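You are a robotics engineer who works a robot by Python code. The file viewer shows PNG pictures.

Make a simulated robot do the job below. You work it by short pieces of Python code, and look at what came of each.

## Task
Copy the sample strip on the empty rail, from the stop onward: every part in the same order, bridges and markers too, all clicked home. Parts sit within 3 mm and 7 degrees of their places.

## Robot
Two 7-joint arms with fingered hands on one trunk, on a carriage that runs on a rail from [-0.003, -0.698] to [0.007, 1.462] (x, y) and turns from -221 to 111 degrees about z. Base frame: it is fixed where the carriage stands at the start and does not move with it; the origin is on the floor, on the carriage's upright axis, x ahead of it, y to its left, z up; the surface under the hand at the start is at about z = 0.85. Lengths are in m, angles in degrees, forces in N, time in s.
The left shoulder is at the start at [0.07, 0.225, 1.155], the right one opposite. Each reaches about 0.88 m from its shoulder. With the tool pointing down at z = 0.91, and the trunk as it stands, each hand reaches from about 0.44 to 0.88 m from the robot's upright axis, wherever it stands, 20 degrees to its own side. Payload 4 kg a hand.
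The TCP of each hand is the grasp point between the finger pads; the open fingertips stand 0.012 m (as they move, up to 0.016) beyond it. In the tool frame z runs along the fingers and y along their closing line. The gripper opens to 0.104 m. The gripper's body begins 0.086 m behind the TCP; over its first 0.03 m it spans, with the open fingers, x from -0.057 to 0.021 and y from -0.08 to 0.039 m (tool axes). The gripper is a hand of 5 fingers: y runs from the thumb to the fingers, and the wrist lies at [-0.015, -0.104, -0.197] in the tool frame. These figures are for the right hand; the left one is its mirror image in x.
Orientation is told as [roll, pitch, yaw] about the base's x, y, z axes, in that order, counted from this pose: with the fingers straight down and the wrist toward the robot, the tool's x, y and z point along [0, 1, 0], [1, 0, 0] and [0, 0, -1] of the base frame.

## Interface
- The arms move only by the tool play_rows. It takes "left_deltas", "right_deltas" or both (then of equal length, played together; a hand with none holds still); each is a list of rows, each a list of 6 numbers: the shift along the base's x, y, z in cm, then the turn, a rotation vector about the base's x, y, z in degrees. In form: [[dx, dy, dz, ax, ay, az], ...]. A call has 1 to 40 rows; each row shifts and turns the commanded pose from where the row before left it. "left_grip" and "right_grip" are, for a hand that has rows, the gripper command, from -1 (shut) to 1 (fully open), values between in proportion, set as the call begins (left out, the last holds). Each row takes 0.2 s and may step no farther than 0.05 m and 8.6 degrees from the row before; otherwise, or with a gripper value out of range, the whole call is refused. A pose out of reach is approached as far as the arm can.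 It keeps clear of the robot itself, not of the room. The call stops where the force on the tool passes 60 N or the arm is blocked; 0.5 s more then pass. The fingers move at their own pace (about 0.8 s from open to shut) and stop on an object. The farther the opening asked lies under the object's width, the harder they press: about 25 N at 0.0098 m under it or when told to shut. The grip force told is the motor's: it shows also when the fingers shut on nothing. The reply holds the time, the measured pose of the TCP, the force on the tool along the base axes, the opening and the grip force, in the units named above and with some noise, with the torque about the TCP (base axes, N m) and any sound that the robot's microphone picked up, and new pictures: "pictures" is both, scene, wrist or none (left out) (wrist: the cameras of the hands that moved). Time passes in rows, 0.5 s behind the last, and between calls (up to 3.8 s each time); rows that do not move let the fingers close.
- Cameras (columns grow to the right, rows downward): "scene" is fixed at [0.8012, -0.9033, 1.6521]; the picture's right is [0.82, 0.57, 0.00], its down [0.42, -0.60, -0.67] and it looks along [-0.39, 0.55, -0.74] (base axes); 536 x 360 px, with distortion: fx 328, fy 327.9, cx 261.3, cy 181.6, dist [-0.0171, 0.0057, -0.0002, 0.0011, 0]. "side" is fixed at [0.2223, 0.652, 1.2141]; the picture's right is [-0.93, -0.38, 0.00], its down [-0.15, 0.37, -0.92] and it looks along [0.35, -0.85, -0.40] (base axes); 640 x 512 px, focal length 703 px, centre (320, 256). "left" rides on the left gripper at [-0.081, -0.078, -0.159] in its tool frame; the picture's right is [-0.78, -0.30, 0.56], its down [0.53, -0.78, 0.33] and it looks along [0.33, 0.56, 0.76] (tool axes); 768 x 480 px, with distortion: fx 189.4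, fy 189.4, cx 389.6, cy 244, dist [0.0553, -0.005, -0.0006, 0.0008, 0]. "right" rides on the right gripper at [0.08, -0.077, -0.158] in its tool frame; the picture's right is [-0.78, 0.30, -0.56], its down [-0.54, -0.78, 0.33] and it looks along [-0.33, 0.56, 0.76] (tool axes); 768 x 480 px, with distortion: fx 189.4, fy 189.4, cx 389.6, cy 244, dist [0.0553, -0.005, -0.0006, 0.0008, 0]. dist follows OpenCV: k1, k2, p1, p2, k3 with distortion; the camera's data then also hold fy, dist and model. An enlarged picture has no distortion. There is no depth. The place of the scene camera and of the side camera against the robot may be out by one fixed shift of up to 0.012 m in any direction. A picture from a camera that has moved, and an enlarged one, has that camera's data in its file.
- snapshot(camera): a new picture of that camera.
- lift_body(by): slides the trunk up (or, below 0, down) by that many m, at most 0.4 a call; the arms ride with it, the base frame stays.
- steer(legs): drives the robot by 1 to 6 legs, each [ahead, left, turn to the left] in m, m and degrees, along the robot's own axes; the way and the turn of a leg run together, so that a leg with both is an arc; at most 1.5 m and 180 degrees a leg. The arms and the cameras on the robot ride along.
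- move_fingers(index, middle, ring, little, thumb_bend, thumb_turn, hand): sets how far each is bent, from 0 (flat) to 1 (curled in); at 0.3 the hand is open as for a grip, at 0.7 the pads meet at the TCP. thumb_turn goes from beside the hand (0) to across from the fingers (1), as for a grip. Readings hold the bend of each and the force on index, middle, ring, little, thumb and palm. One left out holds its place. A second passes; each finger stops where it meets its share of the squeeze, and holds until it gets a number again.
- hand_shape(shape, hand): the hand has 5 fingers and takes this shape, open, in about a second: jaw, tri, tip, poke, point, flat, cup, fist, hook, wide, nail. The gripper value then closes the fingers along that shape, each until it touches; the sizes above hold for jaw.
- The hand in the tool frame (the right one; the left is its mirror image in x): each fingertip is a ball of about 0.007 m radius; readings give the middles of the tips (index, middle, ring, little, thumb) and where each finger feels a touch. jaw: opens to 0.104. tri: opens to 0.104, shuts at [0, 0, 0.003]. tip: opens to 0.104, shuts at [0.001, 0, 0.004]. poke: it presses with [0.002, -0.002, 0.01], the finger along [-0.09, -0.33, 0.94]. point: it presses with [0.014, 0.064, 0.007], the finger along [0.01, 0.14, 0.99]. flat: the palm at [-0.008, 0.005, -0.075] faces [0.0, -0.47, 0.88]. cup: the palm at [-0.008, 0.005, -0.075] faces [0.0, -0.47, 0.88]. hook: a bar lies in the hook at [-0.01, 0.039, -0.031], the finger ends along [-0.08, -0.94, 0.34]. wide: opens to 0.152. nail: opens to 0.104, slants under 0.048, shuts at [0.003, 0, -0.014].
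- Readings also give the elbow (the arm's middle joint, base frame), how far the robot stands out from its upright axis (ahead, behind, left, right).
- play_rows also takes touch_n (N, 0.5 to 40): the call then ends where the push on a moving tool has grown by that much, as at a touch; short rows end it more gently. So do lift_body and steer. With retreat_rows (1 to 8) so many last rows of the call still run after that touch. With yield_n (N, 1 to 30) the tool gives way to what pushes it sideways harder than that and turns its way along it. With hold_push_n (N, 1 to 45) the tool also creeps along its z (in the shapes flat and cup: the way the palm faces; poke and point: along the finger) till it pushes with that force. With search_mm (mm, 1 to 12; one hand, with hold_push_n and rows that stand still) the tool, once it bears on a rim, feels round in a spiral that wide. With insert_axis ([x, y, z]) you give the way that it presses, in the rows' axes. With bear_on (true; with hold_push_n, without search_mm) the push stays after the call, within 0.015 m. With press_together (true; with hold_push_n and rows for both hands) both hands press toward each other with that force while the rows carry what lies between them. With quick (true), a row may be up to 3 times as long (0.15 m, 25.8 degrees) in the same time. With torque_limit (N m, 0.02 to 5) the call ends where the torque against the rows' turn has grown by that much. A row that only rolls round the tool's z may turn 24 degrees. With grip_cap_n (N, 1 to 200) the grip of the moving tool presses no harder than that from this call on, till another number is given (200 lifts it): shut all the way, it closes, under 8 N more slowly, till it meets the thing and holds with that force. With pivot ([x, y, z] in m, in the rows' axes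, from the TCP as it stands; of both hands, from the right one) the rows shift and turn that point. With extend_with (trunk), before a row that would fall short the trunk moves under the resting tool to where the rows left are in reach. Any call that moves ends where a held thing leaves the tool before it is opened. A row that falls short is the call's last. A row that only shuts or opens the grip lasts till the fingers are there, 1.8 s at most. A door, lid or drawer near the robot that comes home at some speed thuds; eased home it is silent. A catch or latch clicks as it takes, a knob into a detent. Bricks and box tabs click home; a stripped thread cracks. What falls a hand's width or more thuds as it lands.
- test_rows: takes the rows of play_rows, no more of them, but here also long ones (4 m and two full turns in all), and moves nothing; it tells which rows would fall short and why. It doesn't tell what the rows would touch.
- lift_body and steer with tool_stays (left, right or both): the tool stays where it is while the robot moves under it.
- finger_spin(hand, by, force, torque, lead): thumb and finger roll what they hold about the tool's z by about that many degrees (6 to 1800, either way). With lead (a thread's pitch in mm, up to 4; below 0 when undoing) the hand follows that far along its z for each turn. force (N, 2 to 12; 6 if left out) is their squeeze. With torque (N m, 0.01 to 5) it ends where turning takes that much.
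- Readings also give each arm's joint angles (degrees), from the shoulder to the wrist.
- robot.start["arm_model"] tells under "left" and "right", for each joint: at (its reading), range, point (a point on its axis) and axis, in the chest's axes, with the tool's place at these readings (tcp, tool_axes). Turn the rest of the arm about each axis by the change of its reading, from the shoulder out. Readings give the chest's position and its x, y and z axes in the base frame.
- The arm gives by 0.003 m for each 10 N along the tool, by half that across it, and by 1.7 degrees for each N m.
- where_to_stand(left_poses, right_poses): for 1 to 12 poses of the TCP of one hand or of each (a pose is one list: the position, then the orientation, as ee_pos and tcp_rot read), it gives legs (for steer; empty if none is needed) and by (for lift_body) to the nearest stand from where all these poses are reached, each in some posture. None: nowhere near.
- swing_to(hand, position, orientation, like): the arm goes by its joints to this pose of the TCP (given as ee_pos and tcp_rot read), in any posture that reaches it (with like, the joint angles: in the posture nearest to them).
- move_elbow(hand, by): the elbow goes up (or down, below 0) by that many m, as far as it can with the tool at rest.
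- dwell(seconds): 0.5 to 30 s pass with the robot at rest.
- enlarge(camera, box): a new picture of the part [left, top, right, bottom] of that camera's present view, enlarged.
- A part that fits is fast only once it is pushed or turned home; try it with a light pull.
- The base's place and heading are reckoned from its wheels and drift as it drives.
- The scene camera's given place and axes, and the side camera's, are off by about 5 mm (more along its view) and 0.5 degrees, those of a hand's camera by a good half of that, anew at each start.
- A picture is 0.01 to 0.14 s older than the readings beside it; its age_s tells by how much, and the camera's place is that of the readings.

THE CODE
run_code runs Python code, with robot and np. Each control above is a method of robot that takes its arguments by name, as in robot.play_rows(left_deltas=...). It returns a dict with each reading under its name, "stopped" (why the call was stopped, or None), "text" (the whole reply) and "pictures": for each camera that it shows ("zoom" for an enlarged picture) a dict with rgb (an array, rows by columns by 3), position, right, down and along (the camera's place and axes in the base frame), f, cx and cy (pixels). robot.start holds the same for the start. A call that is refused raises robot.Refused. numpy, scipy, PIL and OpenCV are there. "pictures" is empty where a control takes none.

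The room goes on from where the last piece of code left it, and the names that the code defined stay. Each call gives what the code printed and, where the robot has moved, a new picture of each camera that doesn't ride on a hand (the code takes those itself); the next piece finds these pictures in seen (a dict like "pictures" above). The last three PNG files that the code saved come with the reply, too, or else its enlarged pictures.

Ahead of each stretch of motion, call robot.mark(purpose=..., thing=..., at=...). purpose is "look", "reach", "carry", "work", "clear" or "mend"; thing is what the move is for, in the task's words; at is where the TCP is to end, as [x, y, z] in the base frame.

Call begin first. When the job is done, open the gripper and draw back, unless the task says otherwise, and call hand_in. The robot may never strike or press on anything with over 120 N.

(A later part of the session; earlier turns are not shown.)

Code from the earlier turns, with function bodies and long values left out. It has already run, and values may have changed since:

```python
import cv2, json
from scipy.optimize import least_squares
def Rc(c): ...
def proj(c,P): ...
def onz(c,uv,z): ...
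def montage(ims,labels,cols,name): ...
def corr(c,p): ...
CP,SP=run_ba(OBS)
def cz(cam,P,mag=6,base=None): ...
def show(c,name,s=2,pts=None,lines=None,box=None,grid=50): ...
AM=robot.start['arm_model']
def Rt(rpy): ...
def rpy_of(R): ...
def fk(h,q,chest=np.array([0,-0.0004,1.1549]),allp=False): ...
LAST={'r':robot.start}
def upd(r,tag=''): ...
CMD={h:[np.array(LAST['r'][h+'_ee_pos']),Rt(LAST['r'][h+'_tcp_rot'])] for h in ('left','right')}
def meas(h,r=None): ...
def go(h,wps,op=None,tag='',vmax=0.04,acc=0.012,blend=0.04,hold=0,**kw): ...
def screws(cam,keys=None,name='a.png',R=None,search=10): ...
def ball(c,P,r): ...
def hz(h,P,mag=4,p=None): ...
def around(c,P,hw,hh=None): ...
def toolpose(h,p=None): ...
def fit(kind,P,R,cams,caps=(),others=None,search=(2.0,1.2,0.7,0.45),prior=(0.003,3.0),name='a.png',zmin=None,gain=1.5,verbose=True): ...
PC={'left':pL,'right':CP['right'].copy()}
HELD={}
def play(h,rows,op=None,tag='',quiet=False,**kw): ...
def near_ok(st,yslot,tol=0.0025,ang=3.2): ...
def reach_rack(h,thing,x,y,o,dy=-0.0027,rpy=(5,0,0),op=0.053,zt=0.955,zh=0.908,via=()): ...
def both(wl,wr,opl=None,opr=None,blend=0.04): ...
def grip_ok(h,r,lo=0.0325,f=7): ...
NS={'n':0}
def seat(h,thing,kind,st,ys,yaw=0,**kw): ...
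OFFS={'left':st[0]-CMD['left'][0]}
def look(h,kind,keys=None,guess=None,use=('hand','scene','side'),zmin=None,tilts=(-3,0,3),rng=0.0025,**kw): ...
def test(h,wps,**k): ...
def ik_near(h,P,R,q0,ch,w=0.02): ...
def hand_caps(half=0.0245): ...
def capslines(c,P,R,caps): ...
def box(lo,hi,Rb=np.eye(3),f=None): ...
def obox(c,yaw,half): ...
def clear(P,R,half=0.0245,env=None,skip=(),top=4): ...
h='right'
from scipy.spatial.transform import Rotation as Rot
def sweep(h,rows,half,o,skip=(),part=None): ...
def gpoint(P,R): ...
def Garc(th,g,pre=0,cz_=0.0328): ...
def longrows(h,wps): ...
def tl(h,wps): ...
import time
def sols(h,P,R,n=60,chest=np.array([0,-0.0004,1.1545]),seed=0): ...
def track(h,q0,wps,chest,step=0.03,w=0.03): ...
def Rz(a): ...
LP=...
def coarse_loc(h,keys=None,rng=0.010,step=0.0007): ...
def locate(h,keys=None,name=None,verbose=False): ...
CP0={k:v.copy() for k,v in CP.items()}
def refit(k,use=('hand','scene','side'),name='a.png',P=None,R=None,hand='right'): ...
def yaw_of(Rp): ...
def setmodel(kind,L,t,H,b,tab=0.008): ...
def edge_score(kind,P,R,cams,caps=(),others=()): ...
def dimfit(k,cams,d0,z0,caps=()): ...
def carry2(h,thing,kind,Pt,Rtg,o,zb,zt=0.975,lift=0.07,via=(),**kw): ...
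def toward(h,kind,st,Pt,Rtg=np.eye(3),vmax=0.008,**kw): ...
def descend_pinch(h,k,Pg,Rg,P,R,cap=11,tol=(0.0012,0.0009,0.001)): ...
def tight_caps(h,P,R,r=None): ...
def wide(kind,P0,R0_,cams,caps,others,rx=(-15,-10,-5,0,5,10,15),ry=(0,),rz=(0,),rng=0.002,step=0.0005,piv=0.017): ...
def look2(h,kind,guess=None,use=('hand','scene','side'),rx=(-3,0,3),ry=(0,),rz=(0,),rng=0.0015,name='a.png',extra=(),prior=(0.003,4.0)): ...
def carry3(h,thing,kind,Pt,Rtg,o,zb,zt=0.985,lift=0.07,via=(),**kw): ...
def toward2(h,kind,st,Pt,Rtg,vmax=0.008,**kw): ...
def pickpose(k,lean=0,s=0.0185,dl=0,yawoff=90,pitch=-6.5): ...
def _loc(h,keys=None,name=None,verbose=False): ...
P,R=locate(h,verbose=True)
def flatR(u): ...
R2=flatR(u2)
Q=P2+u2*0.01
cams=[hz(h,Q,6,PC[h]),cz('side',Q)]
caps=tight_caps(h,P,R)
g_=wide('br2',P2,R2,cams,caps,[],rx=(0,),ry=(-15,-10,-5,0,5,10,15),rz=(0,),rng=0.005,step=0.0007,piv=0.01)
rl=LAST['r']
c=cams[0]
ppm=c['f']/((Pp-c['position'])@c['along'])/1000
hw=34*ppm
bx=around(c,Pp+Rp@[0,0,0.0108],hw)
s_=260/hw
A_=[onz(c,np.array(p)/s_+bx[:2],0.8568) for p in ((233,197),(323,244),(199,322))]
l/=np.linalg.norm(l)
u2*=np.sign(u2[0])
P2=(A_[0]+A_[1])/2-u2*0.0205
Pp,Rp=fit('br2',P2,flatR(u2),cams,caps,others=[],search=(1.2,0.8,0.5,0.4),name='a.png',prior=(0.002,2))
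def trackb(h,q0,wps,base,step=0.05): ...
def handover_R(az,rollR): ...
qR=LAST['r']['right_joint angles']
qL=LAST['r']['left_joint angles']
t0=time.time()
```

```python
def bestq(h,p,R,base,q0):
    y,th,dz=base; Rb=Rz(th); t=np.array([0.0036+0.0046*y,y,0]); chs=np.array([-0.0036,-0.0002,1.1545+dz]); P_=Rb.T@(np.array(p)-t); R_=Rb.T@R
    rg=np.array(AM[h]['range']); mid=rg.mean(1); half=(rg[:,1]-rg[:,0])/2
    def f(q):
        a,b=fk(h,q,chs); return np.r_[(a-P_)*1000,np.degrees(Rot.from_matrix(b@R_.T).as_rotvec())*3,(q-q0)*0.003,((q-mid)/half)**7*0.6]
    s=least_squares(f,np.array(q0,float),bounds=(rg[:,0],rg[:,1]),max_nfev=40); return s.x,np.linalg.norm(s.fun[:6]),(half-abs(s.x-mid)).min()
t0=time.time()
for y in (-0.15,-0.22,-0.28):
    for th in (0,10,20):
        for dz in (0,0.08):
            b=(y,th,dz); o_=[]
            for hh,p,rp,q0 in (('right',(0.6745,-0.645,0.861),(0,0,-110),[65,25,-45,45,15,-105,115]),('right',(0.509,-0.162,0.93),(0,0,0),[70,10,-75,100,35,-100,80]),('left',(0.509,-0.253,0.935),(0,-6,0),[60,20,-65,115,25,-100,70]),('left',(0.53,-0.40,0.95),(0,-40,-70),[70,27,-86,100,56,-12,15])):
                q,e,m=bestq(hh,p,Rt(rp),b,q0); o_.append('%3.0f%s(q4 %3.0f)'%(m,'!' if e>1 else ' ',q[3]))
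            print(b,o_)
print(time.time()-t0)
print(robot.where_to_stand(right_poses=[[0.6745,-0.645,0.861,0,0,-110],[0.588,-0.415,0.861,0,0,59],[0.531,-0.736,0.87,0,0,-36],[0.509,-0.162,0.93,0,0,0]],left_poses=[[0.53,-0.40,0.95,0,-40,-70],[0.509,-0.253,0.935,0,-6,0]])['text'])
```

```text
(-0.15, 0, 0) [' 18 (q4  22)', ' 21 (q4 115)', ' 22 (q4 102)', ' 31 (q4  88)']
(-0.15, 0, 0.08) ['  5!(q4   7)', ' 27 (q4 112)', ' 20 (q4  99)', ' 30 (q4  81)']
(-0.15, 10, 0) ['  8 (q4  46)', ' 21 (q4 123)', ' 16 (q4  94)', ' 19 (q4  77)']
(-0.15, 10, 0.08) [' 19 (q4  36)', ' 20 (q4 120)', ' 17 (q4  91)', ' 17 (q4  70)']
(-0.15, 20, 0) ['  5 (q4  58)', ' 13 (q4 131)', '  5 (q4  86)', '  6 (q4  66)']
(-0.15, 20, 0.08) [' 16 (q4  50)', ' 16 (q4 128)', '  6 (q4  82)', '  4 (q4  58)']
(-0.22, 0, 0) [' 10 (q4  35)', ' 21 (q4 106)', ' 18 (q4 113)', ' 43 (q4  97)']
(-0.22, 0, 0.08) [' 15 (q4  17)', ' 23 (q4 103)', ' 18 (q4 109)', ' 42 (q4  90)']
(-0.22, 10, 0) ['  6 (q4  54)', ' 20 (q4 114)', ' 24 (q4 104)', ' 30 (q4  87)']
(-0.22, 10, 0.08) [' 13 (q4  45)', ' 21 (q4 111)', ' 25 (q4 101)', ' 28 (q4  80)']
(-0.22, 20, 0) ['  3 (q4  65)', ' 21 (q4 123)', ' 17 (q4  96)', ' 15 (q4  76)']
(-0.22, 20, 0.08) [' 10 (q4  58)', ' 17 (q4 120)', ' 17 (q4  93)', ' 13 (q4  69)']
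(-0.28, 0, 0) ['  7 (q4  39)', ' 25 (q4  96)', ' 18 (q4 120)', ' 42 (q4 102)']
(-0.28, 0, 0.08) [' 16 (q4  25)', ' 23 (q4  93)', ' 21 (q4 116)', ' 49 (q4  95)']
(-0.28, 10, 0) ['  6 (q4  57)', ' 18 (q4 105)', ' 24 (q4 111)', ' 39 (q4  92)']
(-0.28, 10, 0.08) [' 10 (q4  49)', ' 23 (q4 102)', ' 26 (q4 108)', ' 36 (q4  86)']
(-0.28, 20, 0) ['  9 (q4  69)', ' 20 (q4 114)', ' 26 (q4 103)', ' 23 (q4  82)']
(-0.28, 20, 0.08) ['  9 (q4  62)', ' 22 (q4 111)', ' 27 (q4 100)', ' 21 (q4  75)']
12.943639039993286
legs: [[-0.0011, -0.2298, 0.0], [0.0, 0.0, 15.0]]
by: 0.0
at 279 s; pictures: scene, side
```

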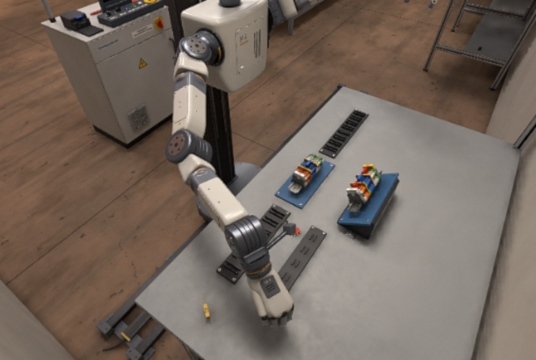

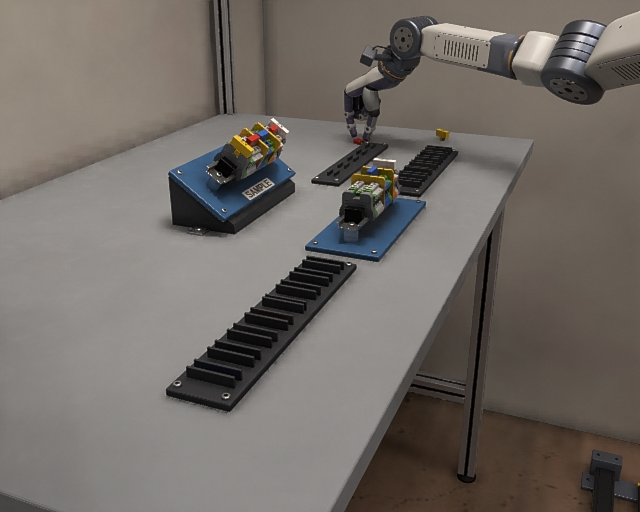

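```python
robot.mark(purpose='mend',thing='short red bridge',at=[0.6745,-0.645,0.8605])
r=go(h,[(CMD[h][0]+[0,0,0.02],None),(CMD[h][0]+[0,0,0.05],(0,0,-40))],op=0.028,vmax=0.03,acc=0.01,blend=0.01)
b0={k:CMD[k][0]-meas(k)[0] for k in CMD}
r=upd(robot.steer(legs=[[-0.001,-0.21,0]],tool_stays='right'),'steer'); print(r['text'])
```

```text
t 280.8 stopped None | ee_pos=[0.6745, -0.6474, 0.9228] tcp_rot=[-0.2, 0.0, -39.8] ft_force=[-0.7, 0.0, 0.4] torque=[-0.01, -0.01, 0.02] opening=0.0276 gripper_force=0.1 finger forces=[0.1, 0.0, 0.0, 0.1, 0.0, 0.0] joint angles=[66.1, 48.7, -34.7, 40.8, 38.0, -65.5, 22.3]
   > right joints allow a turn about the tool's z of: [40.0, -30.0]
   cmd [ 0.6747 -0.6485  0.9278] [  0.   0. -40.]
time: 285.6
left_ee_pos: [0.5993, -0.0082, 1.3015]
left_tcp_rot: [0.0, 0.1, 0.1]
left_ft_force: [0.3, 1.0, 1.2]
left_torque: [0.01, -0.03, 0.0]
left_opening: 0.0546
left_gripper_force: 0.0
left_shape: tip
left_bend: [0.48, 0.93, 0.95, 0.96, 0.49, 1.0]
left_finger forces: [0.1, 0.0, 0.1, 0.1, 0.0, 0.0]
left_fingertips: [[-0.0001, 0.034, 0.0041], [0.0092, -0.0034, -0.0478], [0.0249, -0.006, -0.0564], [0.0374, -0.0075, -0.0617], [0.0003, -0.0353, 0.0031]]
left_joint angles: [118.7, 34.2, -72.7, 75.5, 80.1, -100.3, 39.5]
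left_elbow: [0.3224, 0.1934, 1.3006]
right_ee_pos: [0.6738, -0.6467, 0.9229]
right_tcp_rot: [-0.2, 0.0, -39.7]
right_ft_force: [-0.8, 0.6, -0.7]
right_torque: [0.01, 0.02, 0.03]
right_opening: 0.0276
right_gripper_force: 0.0
right_shape: tip
right_bend: [0.59, 0.93, 0.95, 0.96, 0.6, 1.0]
right_finger forces: [0.0, 0.0, 0.0, 0.0, 0.0, 0.1]
right_fingertips: [[0.0001, 0.0195, 0.0043], [-0.0076, -0.0029, -0.047], [-0.0254, -0.0073, -0.0547], [-0.0361, -0.0077, -0.0615], [0.0002, -0.0218, 0.0031]]
right_joint angles: [57.0, 45.6, -40.4, 77.5, 31.0, -85.7, 53.7]
right_elbow: [0.2863, -0.6687, 1.0343]
trunk travel left (down, up): [-0.651, 0.289]
robot x, y, heading: [-0.0002, -0.2079, 0.3]
stands out: [0.718, 0.228, 1.892, 0.71]
chest position: [-0.0016, -0.2088, 1.1556]
chest axes: [[1.0, 0.0, -0.0001], [0.0, 1.0, -0.0002], [0.0001, 0.0002, 1.0]]
at 286 s; pictures: scene, side
```

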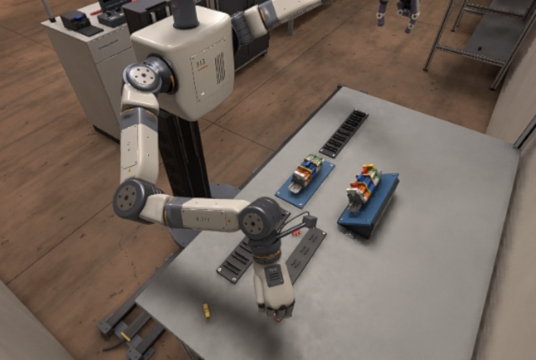

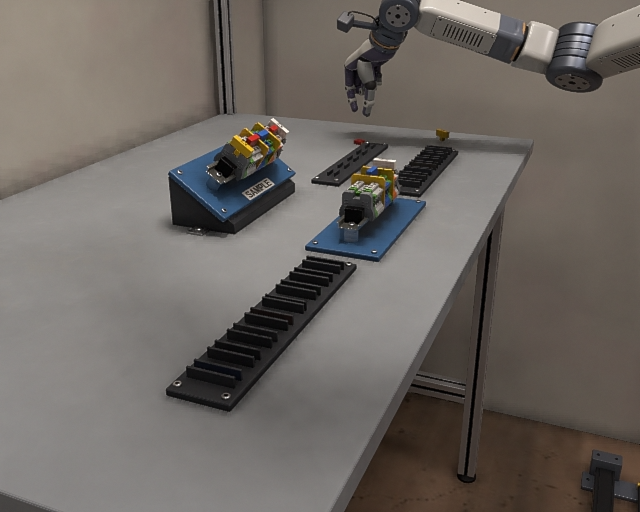

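```python
for k in ('left','right'):
    CMD[k]=[meas(k)[0]+b0[k],meas(k)[1]]
CHEST=np.array(LAST['r']['chest position'])
def pnp_free(h,keys=None):
    o,raw,_=screws(h,keys or list(SP),name=None); p0=CP[h]
    err=lambda p,q:np.linalg.norm(proj(corr(q[2],p),SP[q[1]])[0]-q[3])
    o=[q for q in o if err(p0,q)<30]
    def res(p): return np.r_[np.ravel([(proj(corr(c,p),SP[k])[0]-u)/0.3 for _,k,c,u in o]),(p[:3]-p0[:3])/0.01,(p[3:]-p0[3:])/np.radians(1)]
    s=least_squares(res,p0,x_scale=0.001,loss='cauchy',f_scale=1.5); p=s.x
    print(h,[(q[1],round(err(p,q),1)) for q in o]); print(' world shift',(Rc(raw)@(p[:3]-CP0[h][:3])*1000).round(1),'world rot',np.degrees(Rc(raw)@(p[3:]-CP0[h][3:])).round(2))
    return p,raw
for k in ('right','left'):
    coarse_loc(k,rng=0.012); p_,raw_=pnp_free(k)
h='right'
Pg=np.array([0.6745,-0.645,0.8605])
print(tl(h,[(Pg+[0,0,0.03],(0,0,-110)),(Pg,None)]))
```

```text
coarse shift [-0.8 -0.1 -0.1] score 2.3 of 3
right [('R3', np.float64(0.0)), ('S2', np.float64(0.2)), ('S3', np.float64(0.1))]
 world shift [-1.9  5.1  0.9] world rot [-0.04 -0.21  0.17]
coarse shift [-12. -12. -12.] score 0.0 of 0
left [('B0', np.float64(0.1)), ('B1', np.float64(0.1)), ('B2', np.float64(0.2)), ('B3', np.float64(0.1)), ('L0', np.float64(0.2)), ('L1', np.float64(0.1)), ('L2', np.float64(0.1)), ('L3', np.float64(0.1)), ('R0', np.float64(0.4)), ('R1', np.float64(0.3)), ('S0', np.float64(0.1)), ('S1', np.float64(0.2)), ('T0', np.float64(0.2)), ('T1', np.float64(4.9)), ('U2', np.float64(0.8)), ('U1', np.float64(14.1)), ('U3', np.float64(0.6))]
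 world shift [ 0.8  1.2 -0.1] world rot [-0.02  0.03  0.01]
every row is in reach
at 286 s; pictures: scene, side, 2802_zoom.png, 2803_zoom.png, 2804_zoom.png
```

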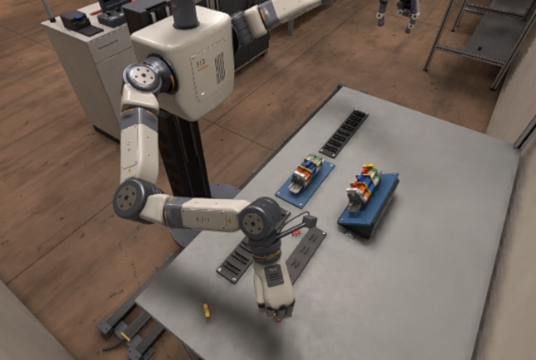

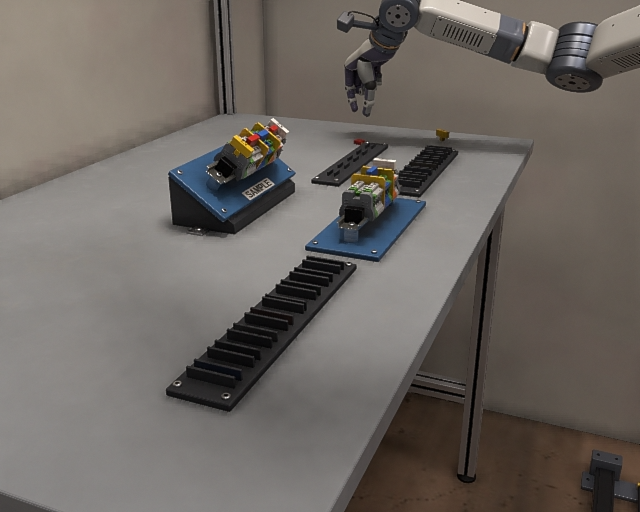

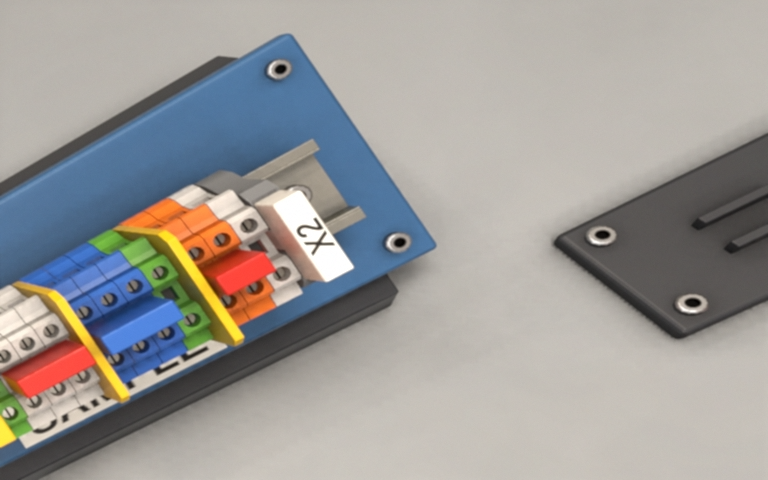

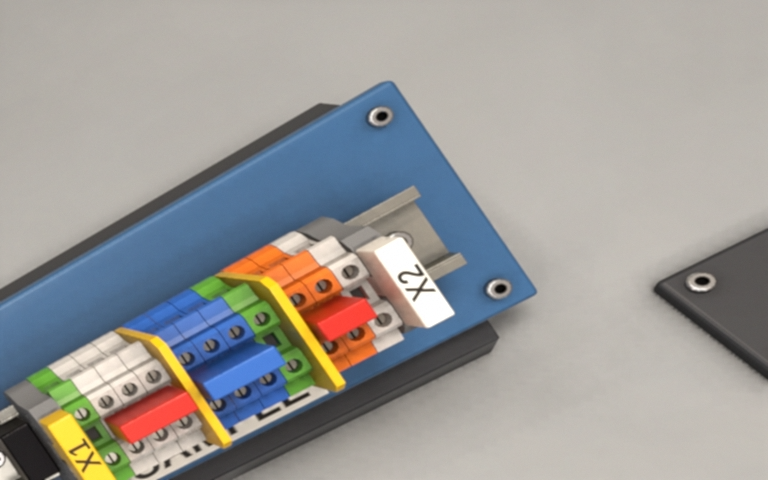

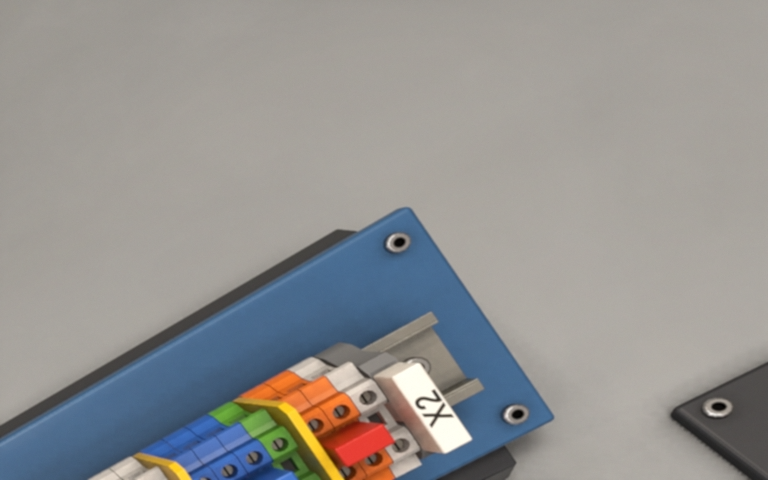

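```python
SP.pop('U1',None)
P,R=locate(h)
def fitflat(k,use=('hand','scene','side'),P=None,R=None,name='a.png',rng=0.002):
    kind,P0_,R0_=LP[k]; Q=P0_+R0_@[0,0,0.011]; cams=[hz(h,Q,6,PC[h]) if u=='hand' else cz(u,Q) for u in use]; caps=tight_caps(h,P,R)
    u=R0_[:,2]*[1,1,0]; R1=flatR(u/np.linalg.norm(u)); P1=np.r_[P0_[:2],0.8531]
    g_=wide(kind,P1,R1,cams,caps,[],rx=(0,),ry=(-2,0,2),rz=(0,),rng=rng,piv=0.011)
    Pp,Rp=fit(kind,g_[0],g_[1],cams,caps,others=[],search=(0.8,0.6,0.45,0.4),name=name,prior=(0.002,1.0)); LP[k]=(kind,Pp,Rp)
    print('u angle',np.degrees(np.arctan2(Rp[1,2],Rp[0,2])).round(1)); return Pp,Rp
def flatpose(k,s=0.009,zc=0.8575):
    kind,Pp,Rp=LP[k]; a=np.degrees(np.arctan2(Rp[1,2],Rp[0,2])); Rg=Rt((0,0,a-90)); Gt=np.r_[(Pp+Rp[:,2]*s)[:2],zc]
    return Gt-Rg@np.array([0,-0.0006,0.0036]),Rg
Pg,Rg=flatpose('red2'); print(Pg,rpy_of(Rg),clear(Pg,Rg,0.021,skip=('red2','table')))
o=OFFS[h]; hov=Pg+[0,0,0.024]
r=go(h,[(hov+[0,0,0.015]-o,Rg),(hov-o,None)],vmax=0.04,acc=0.012,blend=0.015)
P,R=locate(h,verbose=True); print((P-Pg)*1000,r['right_fingertips'])
Pp,Rp=fitflat('red2',P=P,R=R)
```

```text
tool [ 0.6759 -0.6432  0.9211] [  0.01  -0.1  -39.61] off [ 1.9  4.6 -6.9] screws 3 err 0.3
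[ 0.6743 -0.6456  0.8611] [   0.        0.     -109.8036] [(12.5, 'ttip', 'tray'), (15.6, 't3', 'tray'), (22.1, 'tip_', 'tray'), (22.5, 't2', 'tray')]
t 288.7 stopped None | ee_pos=[0.672, -0.6498, 0.8865] tcp_rot=[0.0, 0.2, -109.8] ft_force=[-0.5, 0.5, 0.5] torque=[-0.03, 0.03, 0.0] opening=0.0276 gripper_force=0.1 finger forces=[0.0, 0.0, 0.0, 0.1, 0.1, 0.0] joint angles=[69.0, 22.1, -38.6, 37.6, 8.0, -109.6, 104.1]
   > right joints allow a turn about the tool's z of: [10.0, -170.0]
   cmd [ 0.6724 -0.6502  0.892 ] [   0.     0.  -109.8]
FEW SCREWS []
coarse shift [-7.2 -2.3  9.6] score 0.6 of 4
[-0.2181 -4.9507 25.5427] [[0.0001, 0.0195, 0.0043], [-0.0076, -0.0029, -0.047], [-0.0254, -0.0073, -0.0547], [-0.0361, -0.0077, -0.0615], [0.0002, -0.0218, 0.0031]]
fit br2 [ 0.6666 -0.6442  0.8529] [ -90.4    0.4 -109.2] n [21, 54, 104] med 0.03 mm
u angle -19.2
at 289 s; pictures: scene, side, a.png
```

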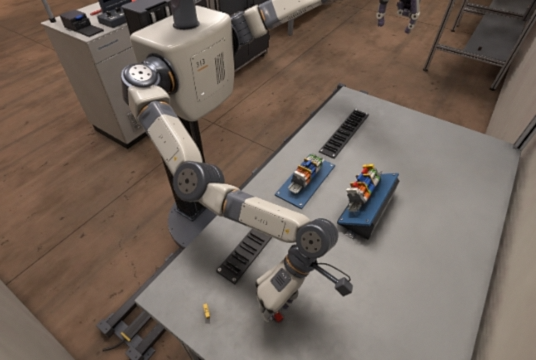

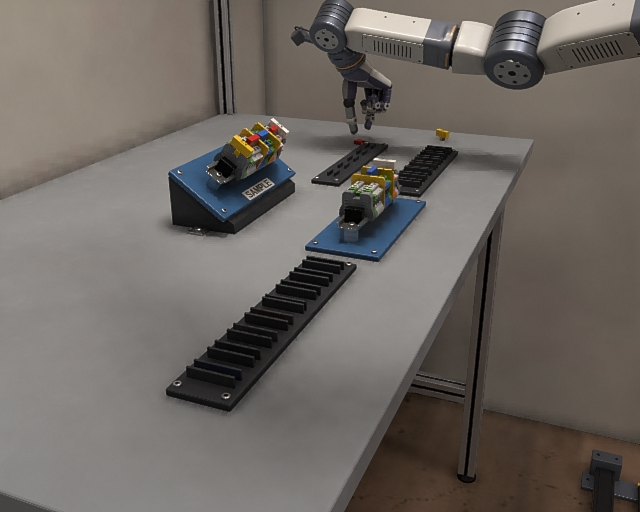

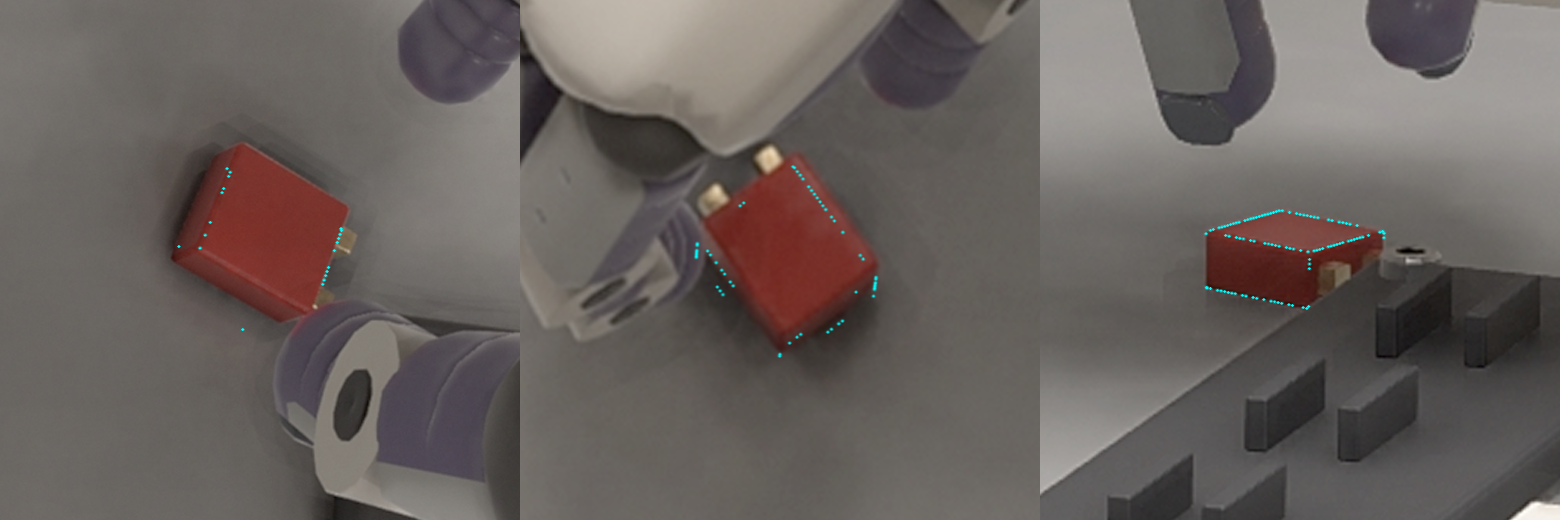

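```python
LP['red2']=('br2',np.array([0.666,-0.642,0.8531]),flatR([0.9408,-0.3388,0]))
Pp,Rp=fitflat('red2',use=('scene','side'),P=P+[0,0.003,-0.002],R=R,name='b.png',rng=0.0015)
def locate_by_part(h,kind,Pp,Rp,zt,rng=0.006,name='c.png'):
    # hand pose such that the known part fits the hand picture; TCP height zt is given
    raw=robot.snapshot(camera=h)['pictures'][h]; P,R=toolpose(h,CP[h]); Q=Pp+Rp@[0,0,0.011]; c=hz(h,Q,6,CP[h]); caps=tight_caps(h,P,R)
    g_=wide(kind,Pp,Rp,[c],caps,[],rx=(0,),rng=rng,step=0.0006)
    P1,R1=fit(kind,g_[0],g_[1],[c],caps,others=[],search=(0.8,0.6,0.45,0.4),name=name,prior=(0.003,0.5))
    Q1=P1+R1@[0,0,0.011]; d=Q1-c['position']; zq=Q[2]-(zt-P[2]); Q1=c['position']+d*(zq-c['position'][2])/d[2]
    dl=Q-Q1; p=np.r_[CP[h][:3]+Rc(raw).T@dl,CP[h][3:]]; CP[h]=p; PC[h]=p.copy(); P,R=toolpose(h,p); OFFS[h]=P-CMD[h][0]
    print('by part: shift',(dl*1000).round(1),'tool',P); return P,R
def tipcheck(h,P,R,name='a.png',cams=('scene','side'),hw=0.032):
    t=np.array(LAST['r'][h+'_fingertips'])@R.T+P; Q=(t[0]+t[4])/2-[0,0,0.005]; out=[]
    for u in cams:
        c=cz(u,Q) if u in('scene','side') else hz(u,Q,6,PC[u]); w_=hw*c['f']/((Q-c['position'])@c['along'])
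        im=show(c,None,s=350/w_,box=around(c,Q,w_),lines=[ball(c,t[0],0.0067),ball(c,t[4],0.0078)]); out.append(cv2.resize((255*(im/255.)**(1/1.5)).astype(np.uint8),(700,700)))
    montage(out,['']*len(out),len(out),name)
P,R=locate_by_part(h,'br2',Pp,Rp,meas(h)[0][2]-0.0018); tipcheck(h,P,R)
Pg,Rg=flatpose('red2'); print(R.T@(P-Pg)*1000)
```

```text
fit br2 [ 0.6659 -0.6423  0.8534] [ -90.5    0.4 -109.8] n [62, 99] med 0.07 mm
u angle -19.8
fit br2 [ 0.667  -0.6467  0.8553] [ -91.6    0.  -110.5] n [104] med 0.03 mm
by part: shift [-1.1  4.4 -1.9] tool [ 0.6729 -0.6461  0.8847]
[ -1.0443   0.6436 -23.6043]
at 289 s; pictures: b.png, c.png, a.png
```

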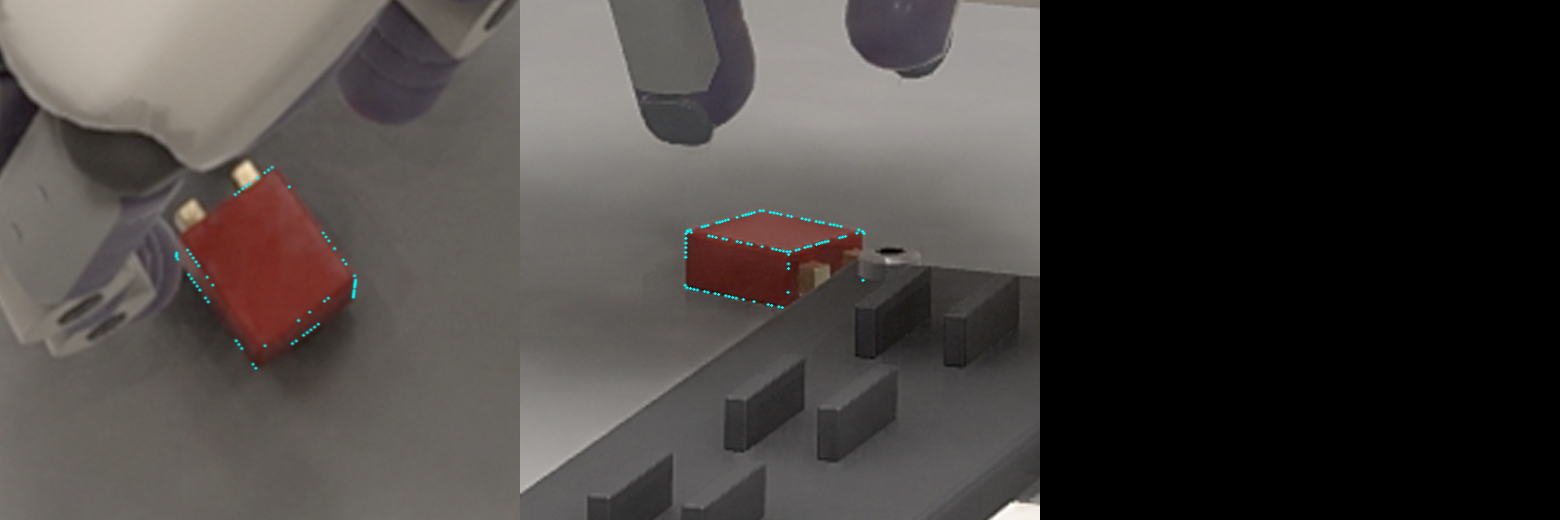

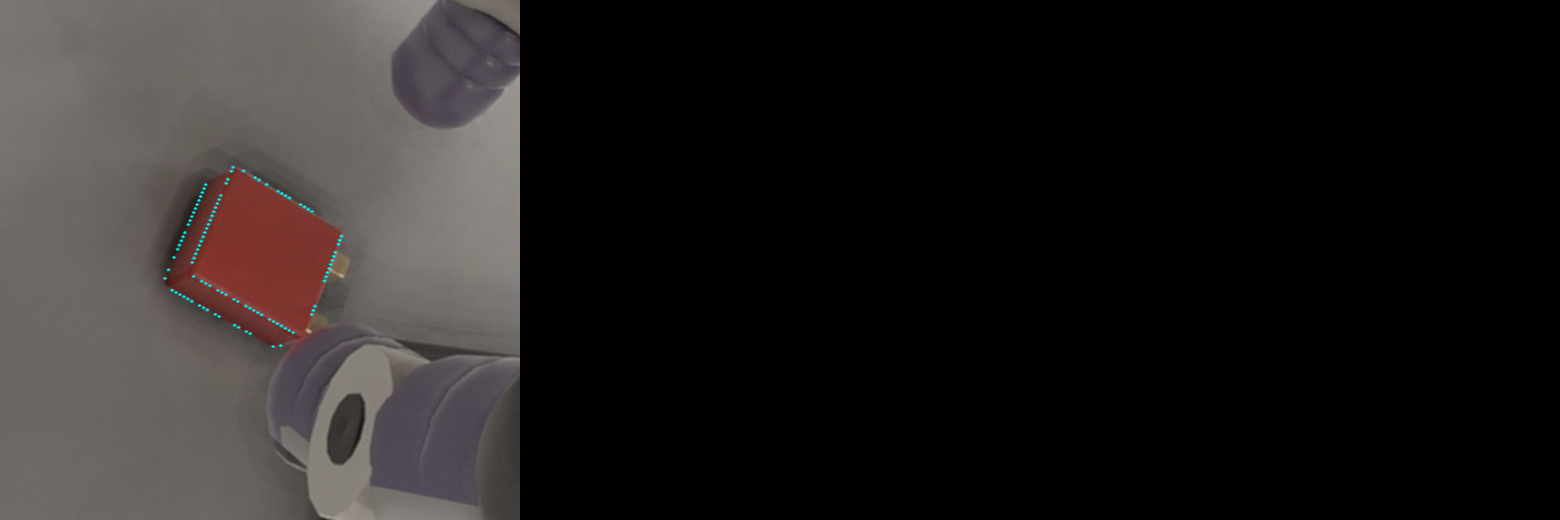

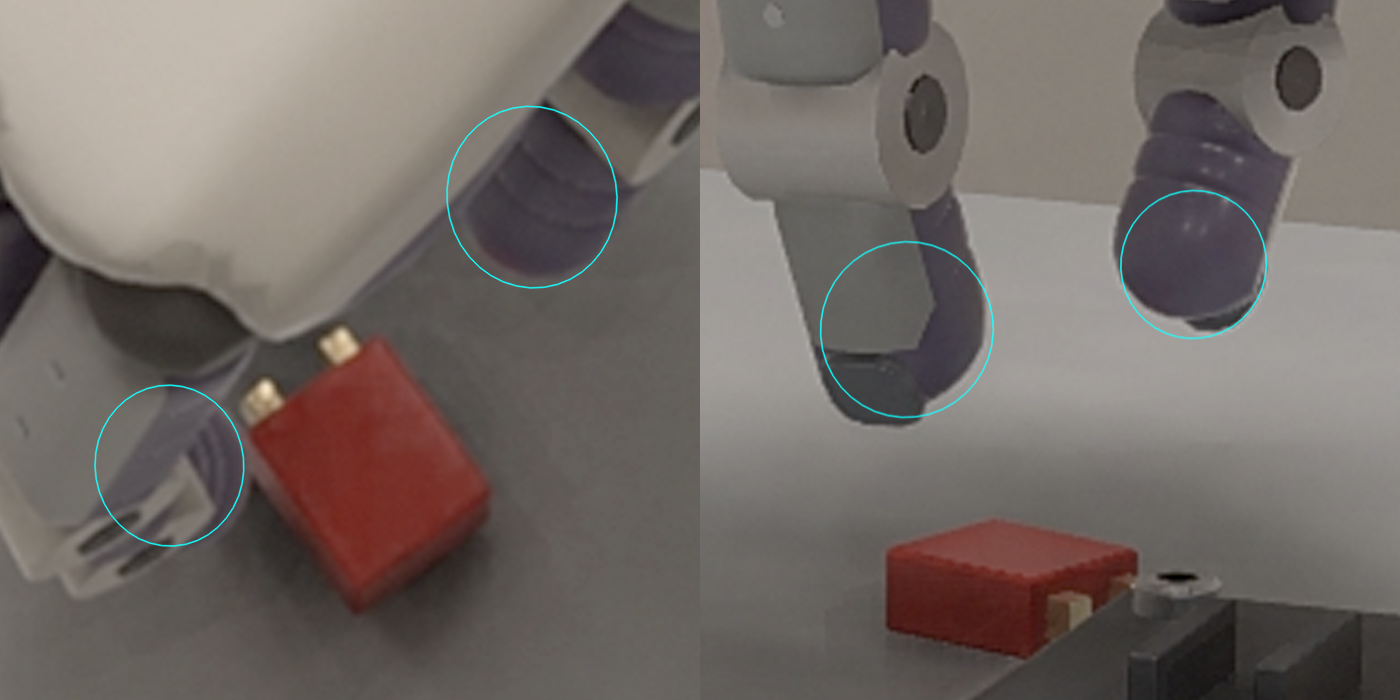

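```python
P=P+R@np.array([0.00065,-0.0006,-0.0013])
d=Pg-P; print(d*1000)
rows=[[d[0]*60,d[1]*60,-0.5,0,0,0],[d[0]*40,d[1]*40,-0.8,0,0,0],[0,0,-0.55,0,0,0],[0,0,-0.3,0,0,0]]
r=play(h,rows,quiet=True)
r=play(h,[[0,0,-0.12,0,0,0]]*8,touch_n=3)
print(r['right_fingertips'],r.get('right_touch'))
P,R=locate_by_part(h,'br2',LP['red2'][1],LP['red2'][2],meas(h)[0][2]-0.0005,rng=0.003); tipcheck(h,P,R)
print(R.T@(P-Pg)*1000)
```

```text
[  0.4693  -0.1509 -24.9019]
t 291.3 stopped stopped in row 4 (right hand): the force on the tool changed by as much as was asked; the commanded pose now lies on the row's line, as far along as the tool got | ee_pos=[0.6722, -0.6492, 0.8628] tcp_rot=[0.0, 0.2, -109.8] ft_force=[0.7, 0.2, 1.0] torque=[0.0, -0.02, 0.02] opening=0.028 gripper_force=0.1 finger forces=[0.1, 0.1, 0.1, 0.0, 0.3, 0.1] joint angles=[67.8, 21.1, -38.3, 35.1, 7.6, -106.6, 105.1]
   > right joints allow a turn about the tool's z of: [10.0, -170.0]
   > stopped in row 4 (right hand): the force on the tool changed by as much as was asked; the commanded pose now lies on the row's line, as far along as the tool got
   cmd [ 0.6728 -0.6504  0.8701] [   0.     0.  -109.8]
[[0.0001, 0.0195, 0.0043], [-0.0076, -0.0029, -0.047], [-0.0254, -0.0073, -0.0547], [-0.0361, -0.0077, -0.0615], [0.0002, -0.0218, 0.0031]] [None, None, None, None, [0.0033, -0.0258, 0.0119]]
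fit br2 [ 0.6659 -0.6418  0.8524] [ -91.7   -0.8 -110.4] n [125] med 0.03 mm
by part: shift [ 0.8 -0.   2.4] tool [ 0.6745 -0.6459  0.8623]
[ 0.292  -0.1446 -1.1997]
at 291 s; pictures: scene, side, c.png, a.png
```

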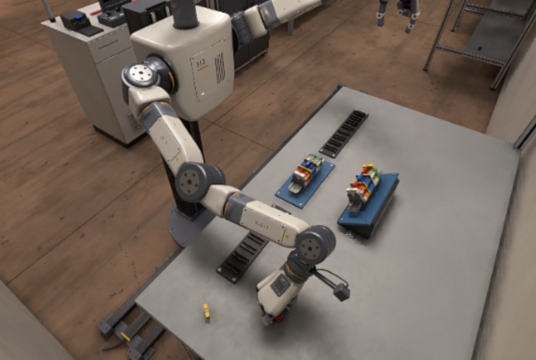

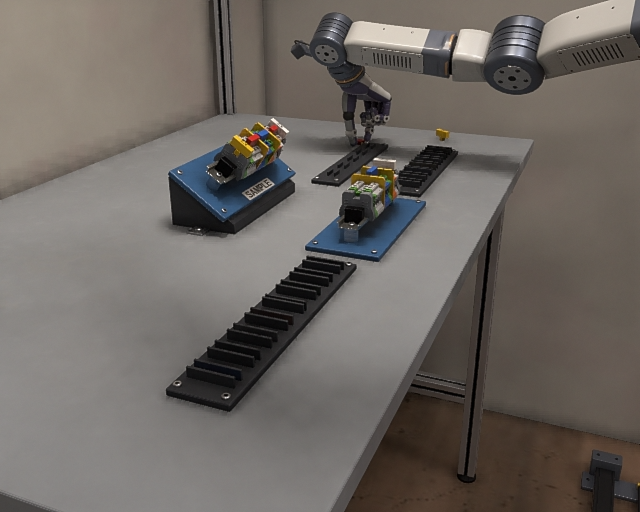

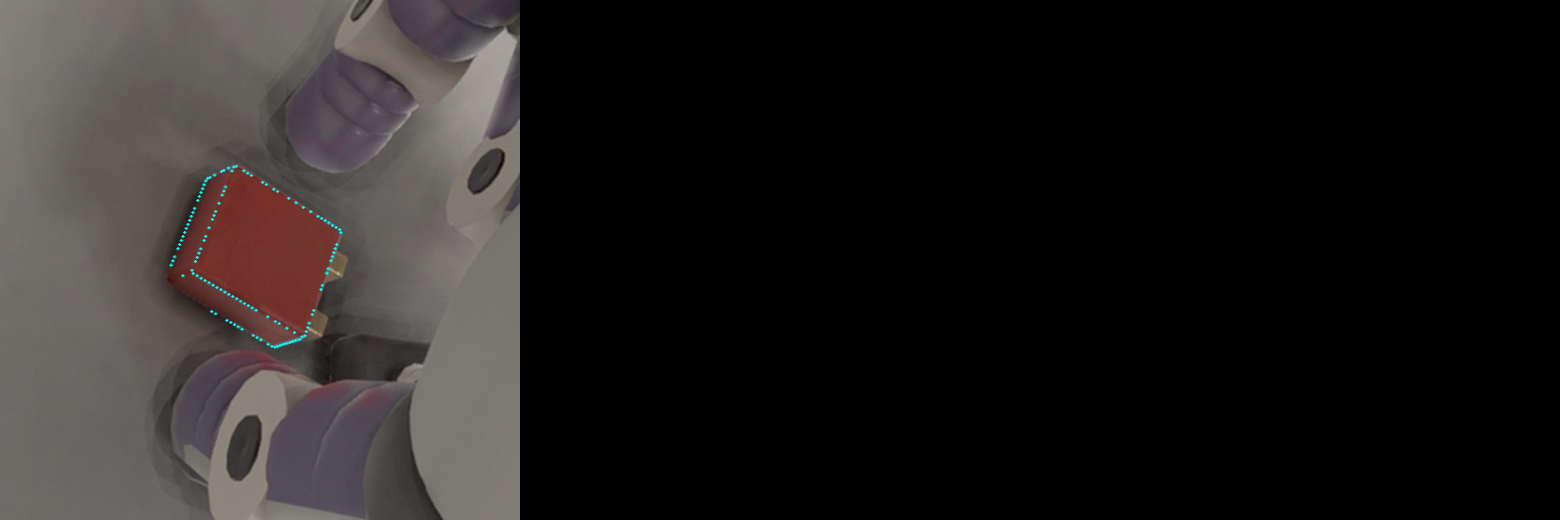

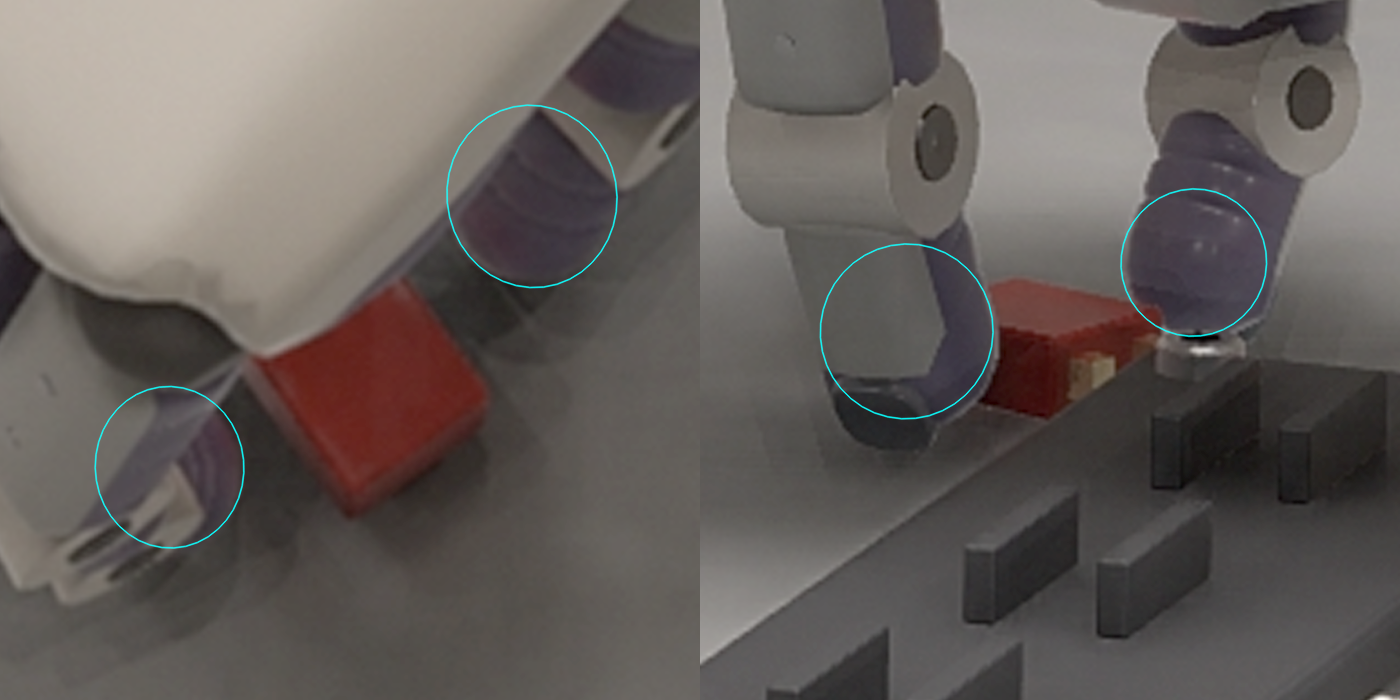

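```python
r=play(h,np.zeros((2,6)),op=0,grip_cap_n=6,hold_push_n=3)
print(r['right_fingertips'],r.get('right_touch'))
P,R=toolpose(h,CP[h]); P=P-[0,0,0.0011]; tipcheck(h,P,R,cams=('right','side'),hw=0.028)
```

```text
t 293.4 stopped None | ee_pos=[0.6723, -0.649, 0.8623] tcp_rot=[0.1, 0.1, -109.8] ft_force=[0.4, 0.2, 2.9] torque=[-0.01, -0.01, 0.0] opening=0.0155 gripper_force=6.1 finger forces=[7.0, 0.1, 0.1, 0.1, 6.5, 0.0] joint angles=[67.7, 21.0, -38.3, 34.9, 7.5, -106.4, 105.1]
   > right joints allow a turn about the tool's z of: [10.0, -170.0]
   cmd [ 0.6729 -0.6502  0.8696] [   0.1    0.1 -109.8]
[[0.0008, 0.014, 0.003], [-0.0084, -0.0033, -0.0573], [-0.0239, -0.006, -0.0643], [-0.0358, -0.0072, -0.0702], [-0.0003, -0.0123, 0.0027]] [[0.001, 0.0105, 0.0056], None, None, None, [0.0013, -0.0087, 0.0052]]
at 293 s; pictures: scene, side, a.png
```

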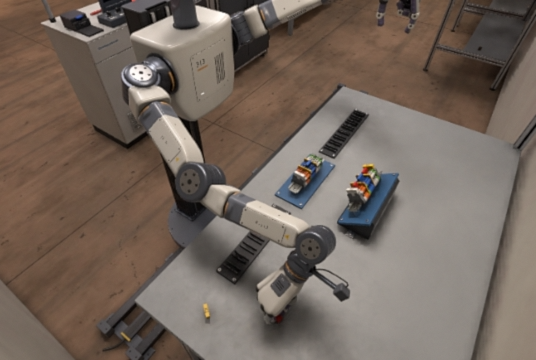

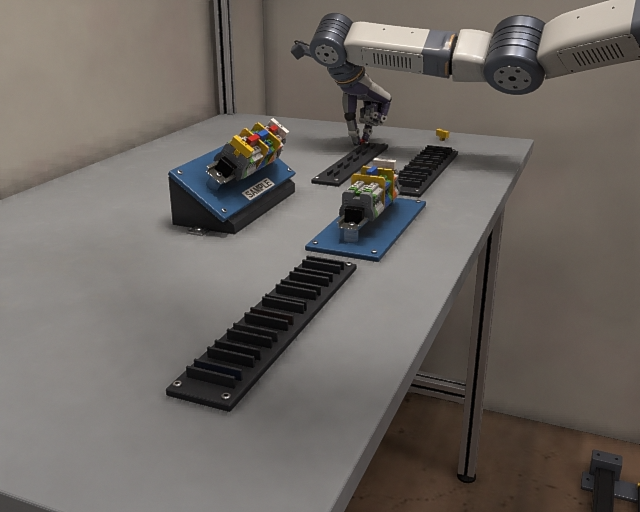

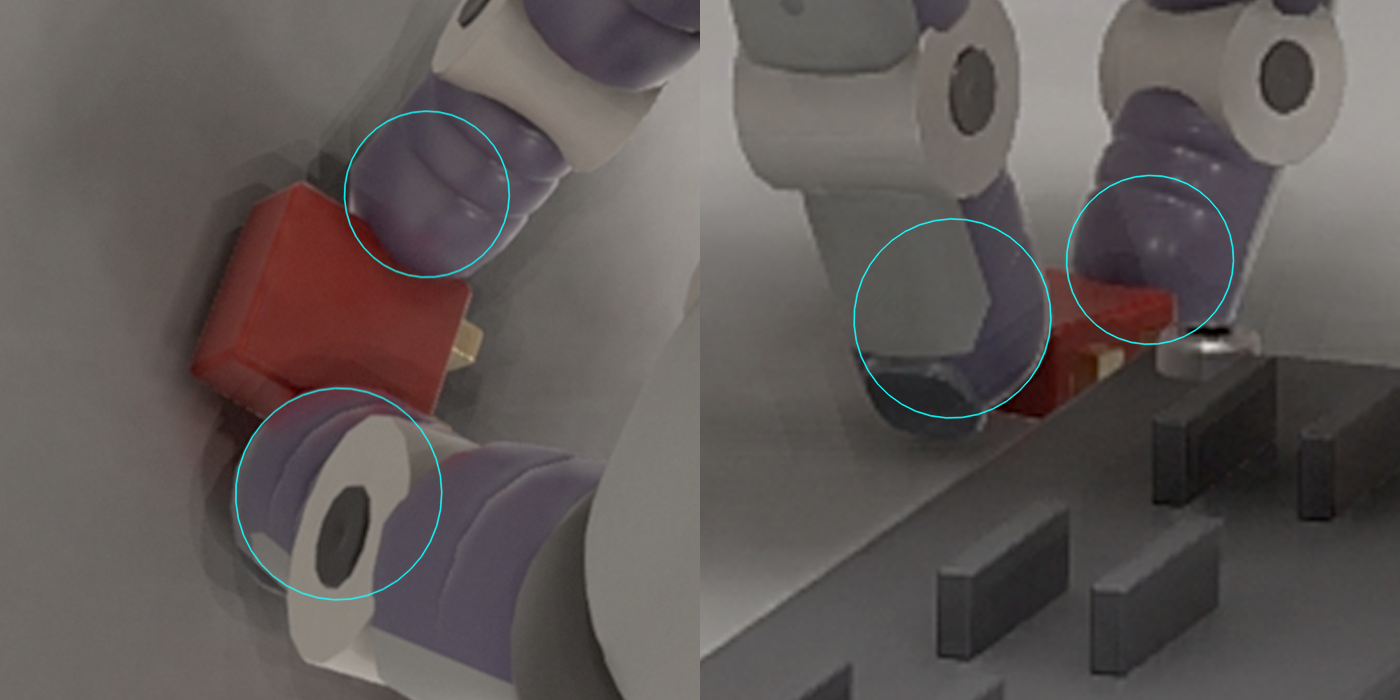

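```python
HELD[h]=(R.T@(LP['red2'][1]-P),R.T@LP['red2'][2]); print(HELD[h][0]*1000)
robot.mark(purpose='carry',thing='short red bridge',at=[0.54,-0.41,0.95])
r=play(h,[[0,0,0.4,0,0,0],[0,0,0.7,0,0,0]])
print(r['right_fingertips'],r.get('right_touch'))
def inhand(h,kind,use=('side',),dz=-0.0011,rx=(-6,0,6),ry=(-5,0,5),rz=(-8,-4,0,4,8),name='a.png'):
    P,R=toolpose(h,CP[h]); P=P+[0,0,dz]; a,b=HELD[h]; Q=P+R@(a+b@[0,0,0.011]); c=hz(h,Q,6,CP[h]); c['position']=c['position']+[0,0,dz]
    cams=[c]+[cz(u,Q) for u in use]; caps=tight_caps(h,P,R)
    g_=wide(kind,P+R@a,R@b,cams,caps,[],rx,ry,rz,0.002,piv=0.009)
    Pp,Rp=fit(kind,g_[0],g_[1],cams,caps,others=[],search=(0.8,0.6,0.45,0.4),name=name,prior=(0.003,4)); HELD[h]=(R.T@(Pp-P),R.T@Rp)
    print('in hand',(HELD[h][0]*1000).round(1),'grip point',((HELD[h][0]+HELD[h][1]@[0,0,0.009])*1000).round(1)); return P,R,Pp,Rp
st=inhand(h,'br2',use=('side','scene'))
```

```text
[-9.2672 -0.3367  7.361 ]
t 294.3 stopped None | ee_pos=[0.6727, -0.6478, 0.8706] tcp_rot=[0.1, 0.2, -109.8] ft_force=[-0.1, 0.4, -0.4] torque=[0.01, 0.02, -0.02] opening=0.0155 gripper_force=5.8 finger forces=[4.9, 0.1, 0.0, 0.0, 4.8, 0.0] joint angles=[68.1, 21.4, -38.2, 36.0, 7.5, -107.7, 104.7]
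   > right joints allow a turn about the tool's z of: [10.0, -170.0]
   cmd [ 0.6729 -0.6502  0.8806] [   0.1    0.1 -109.8]
[[0.0008, 0.014, 0.003], [-0.0078, -0.0017, -0.0593], [-0.0256, -0.004, -0.0662], [-0.0373, -0.0052, -0.0711], [-0.0003, -0.0123, 0.0027]] [[0.0015, 0.0086, 0.0046], None, None, None, [0.0001, -0.0073, 0.0038]]
fit br2 [ 0.6648 -0.6433  0.8621] [ -91.6    0.1 -110.6] n [71, 46, 33] med 0.06 mm
in hand [-9.   0.9  8.4] grip point [-0.   1.   8.7]
at 294 s; pictures: scene, side, a.png
```

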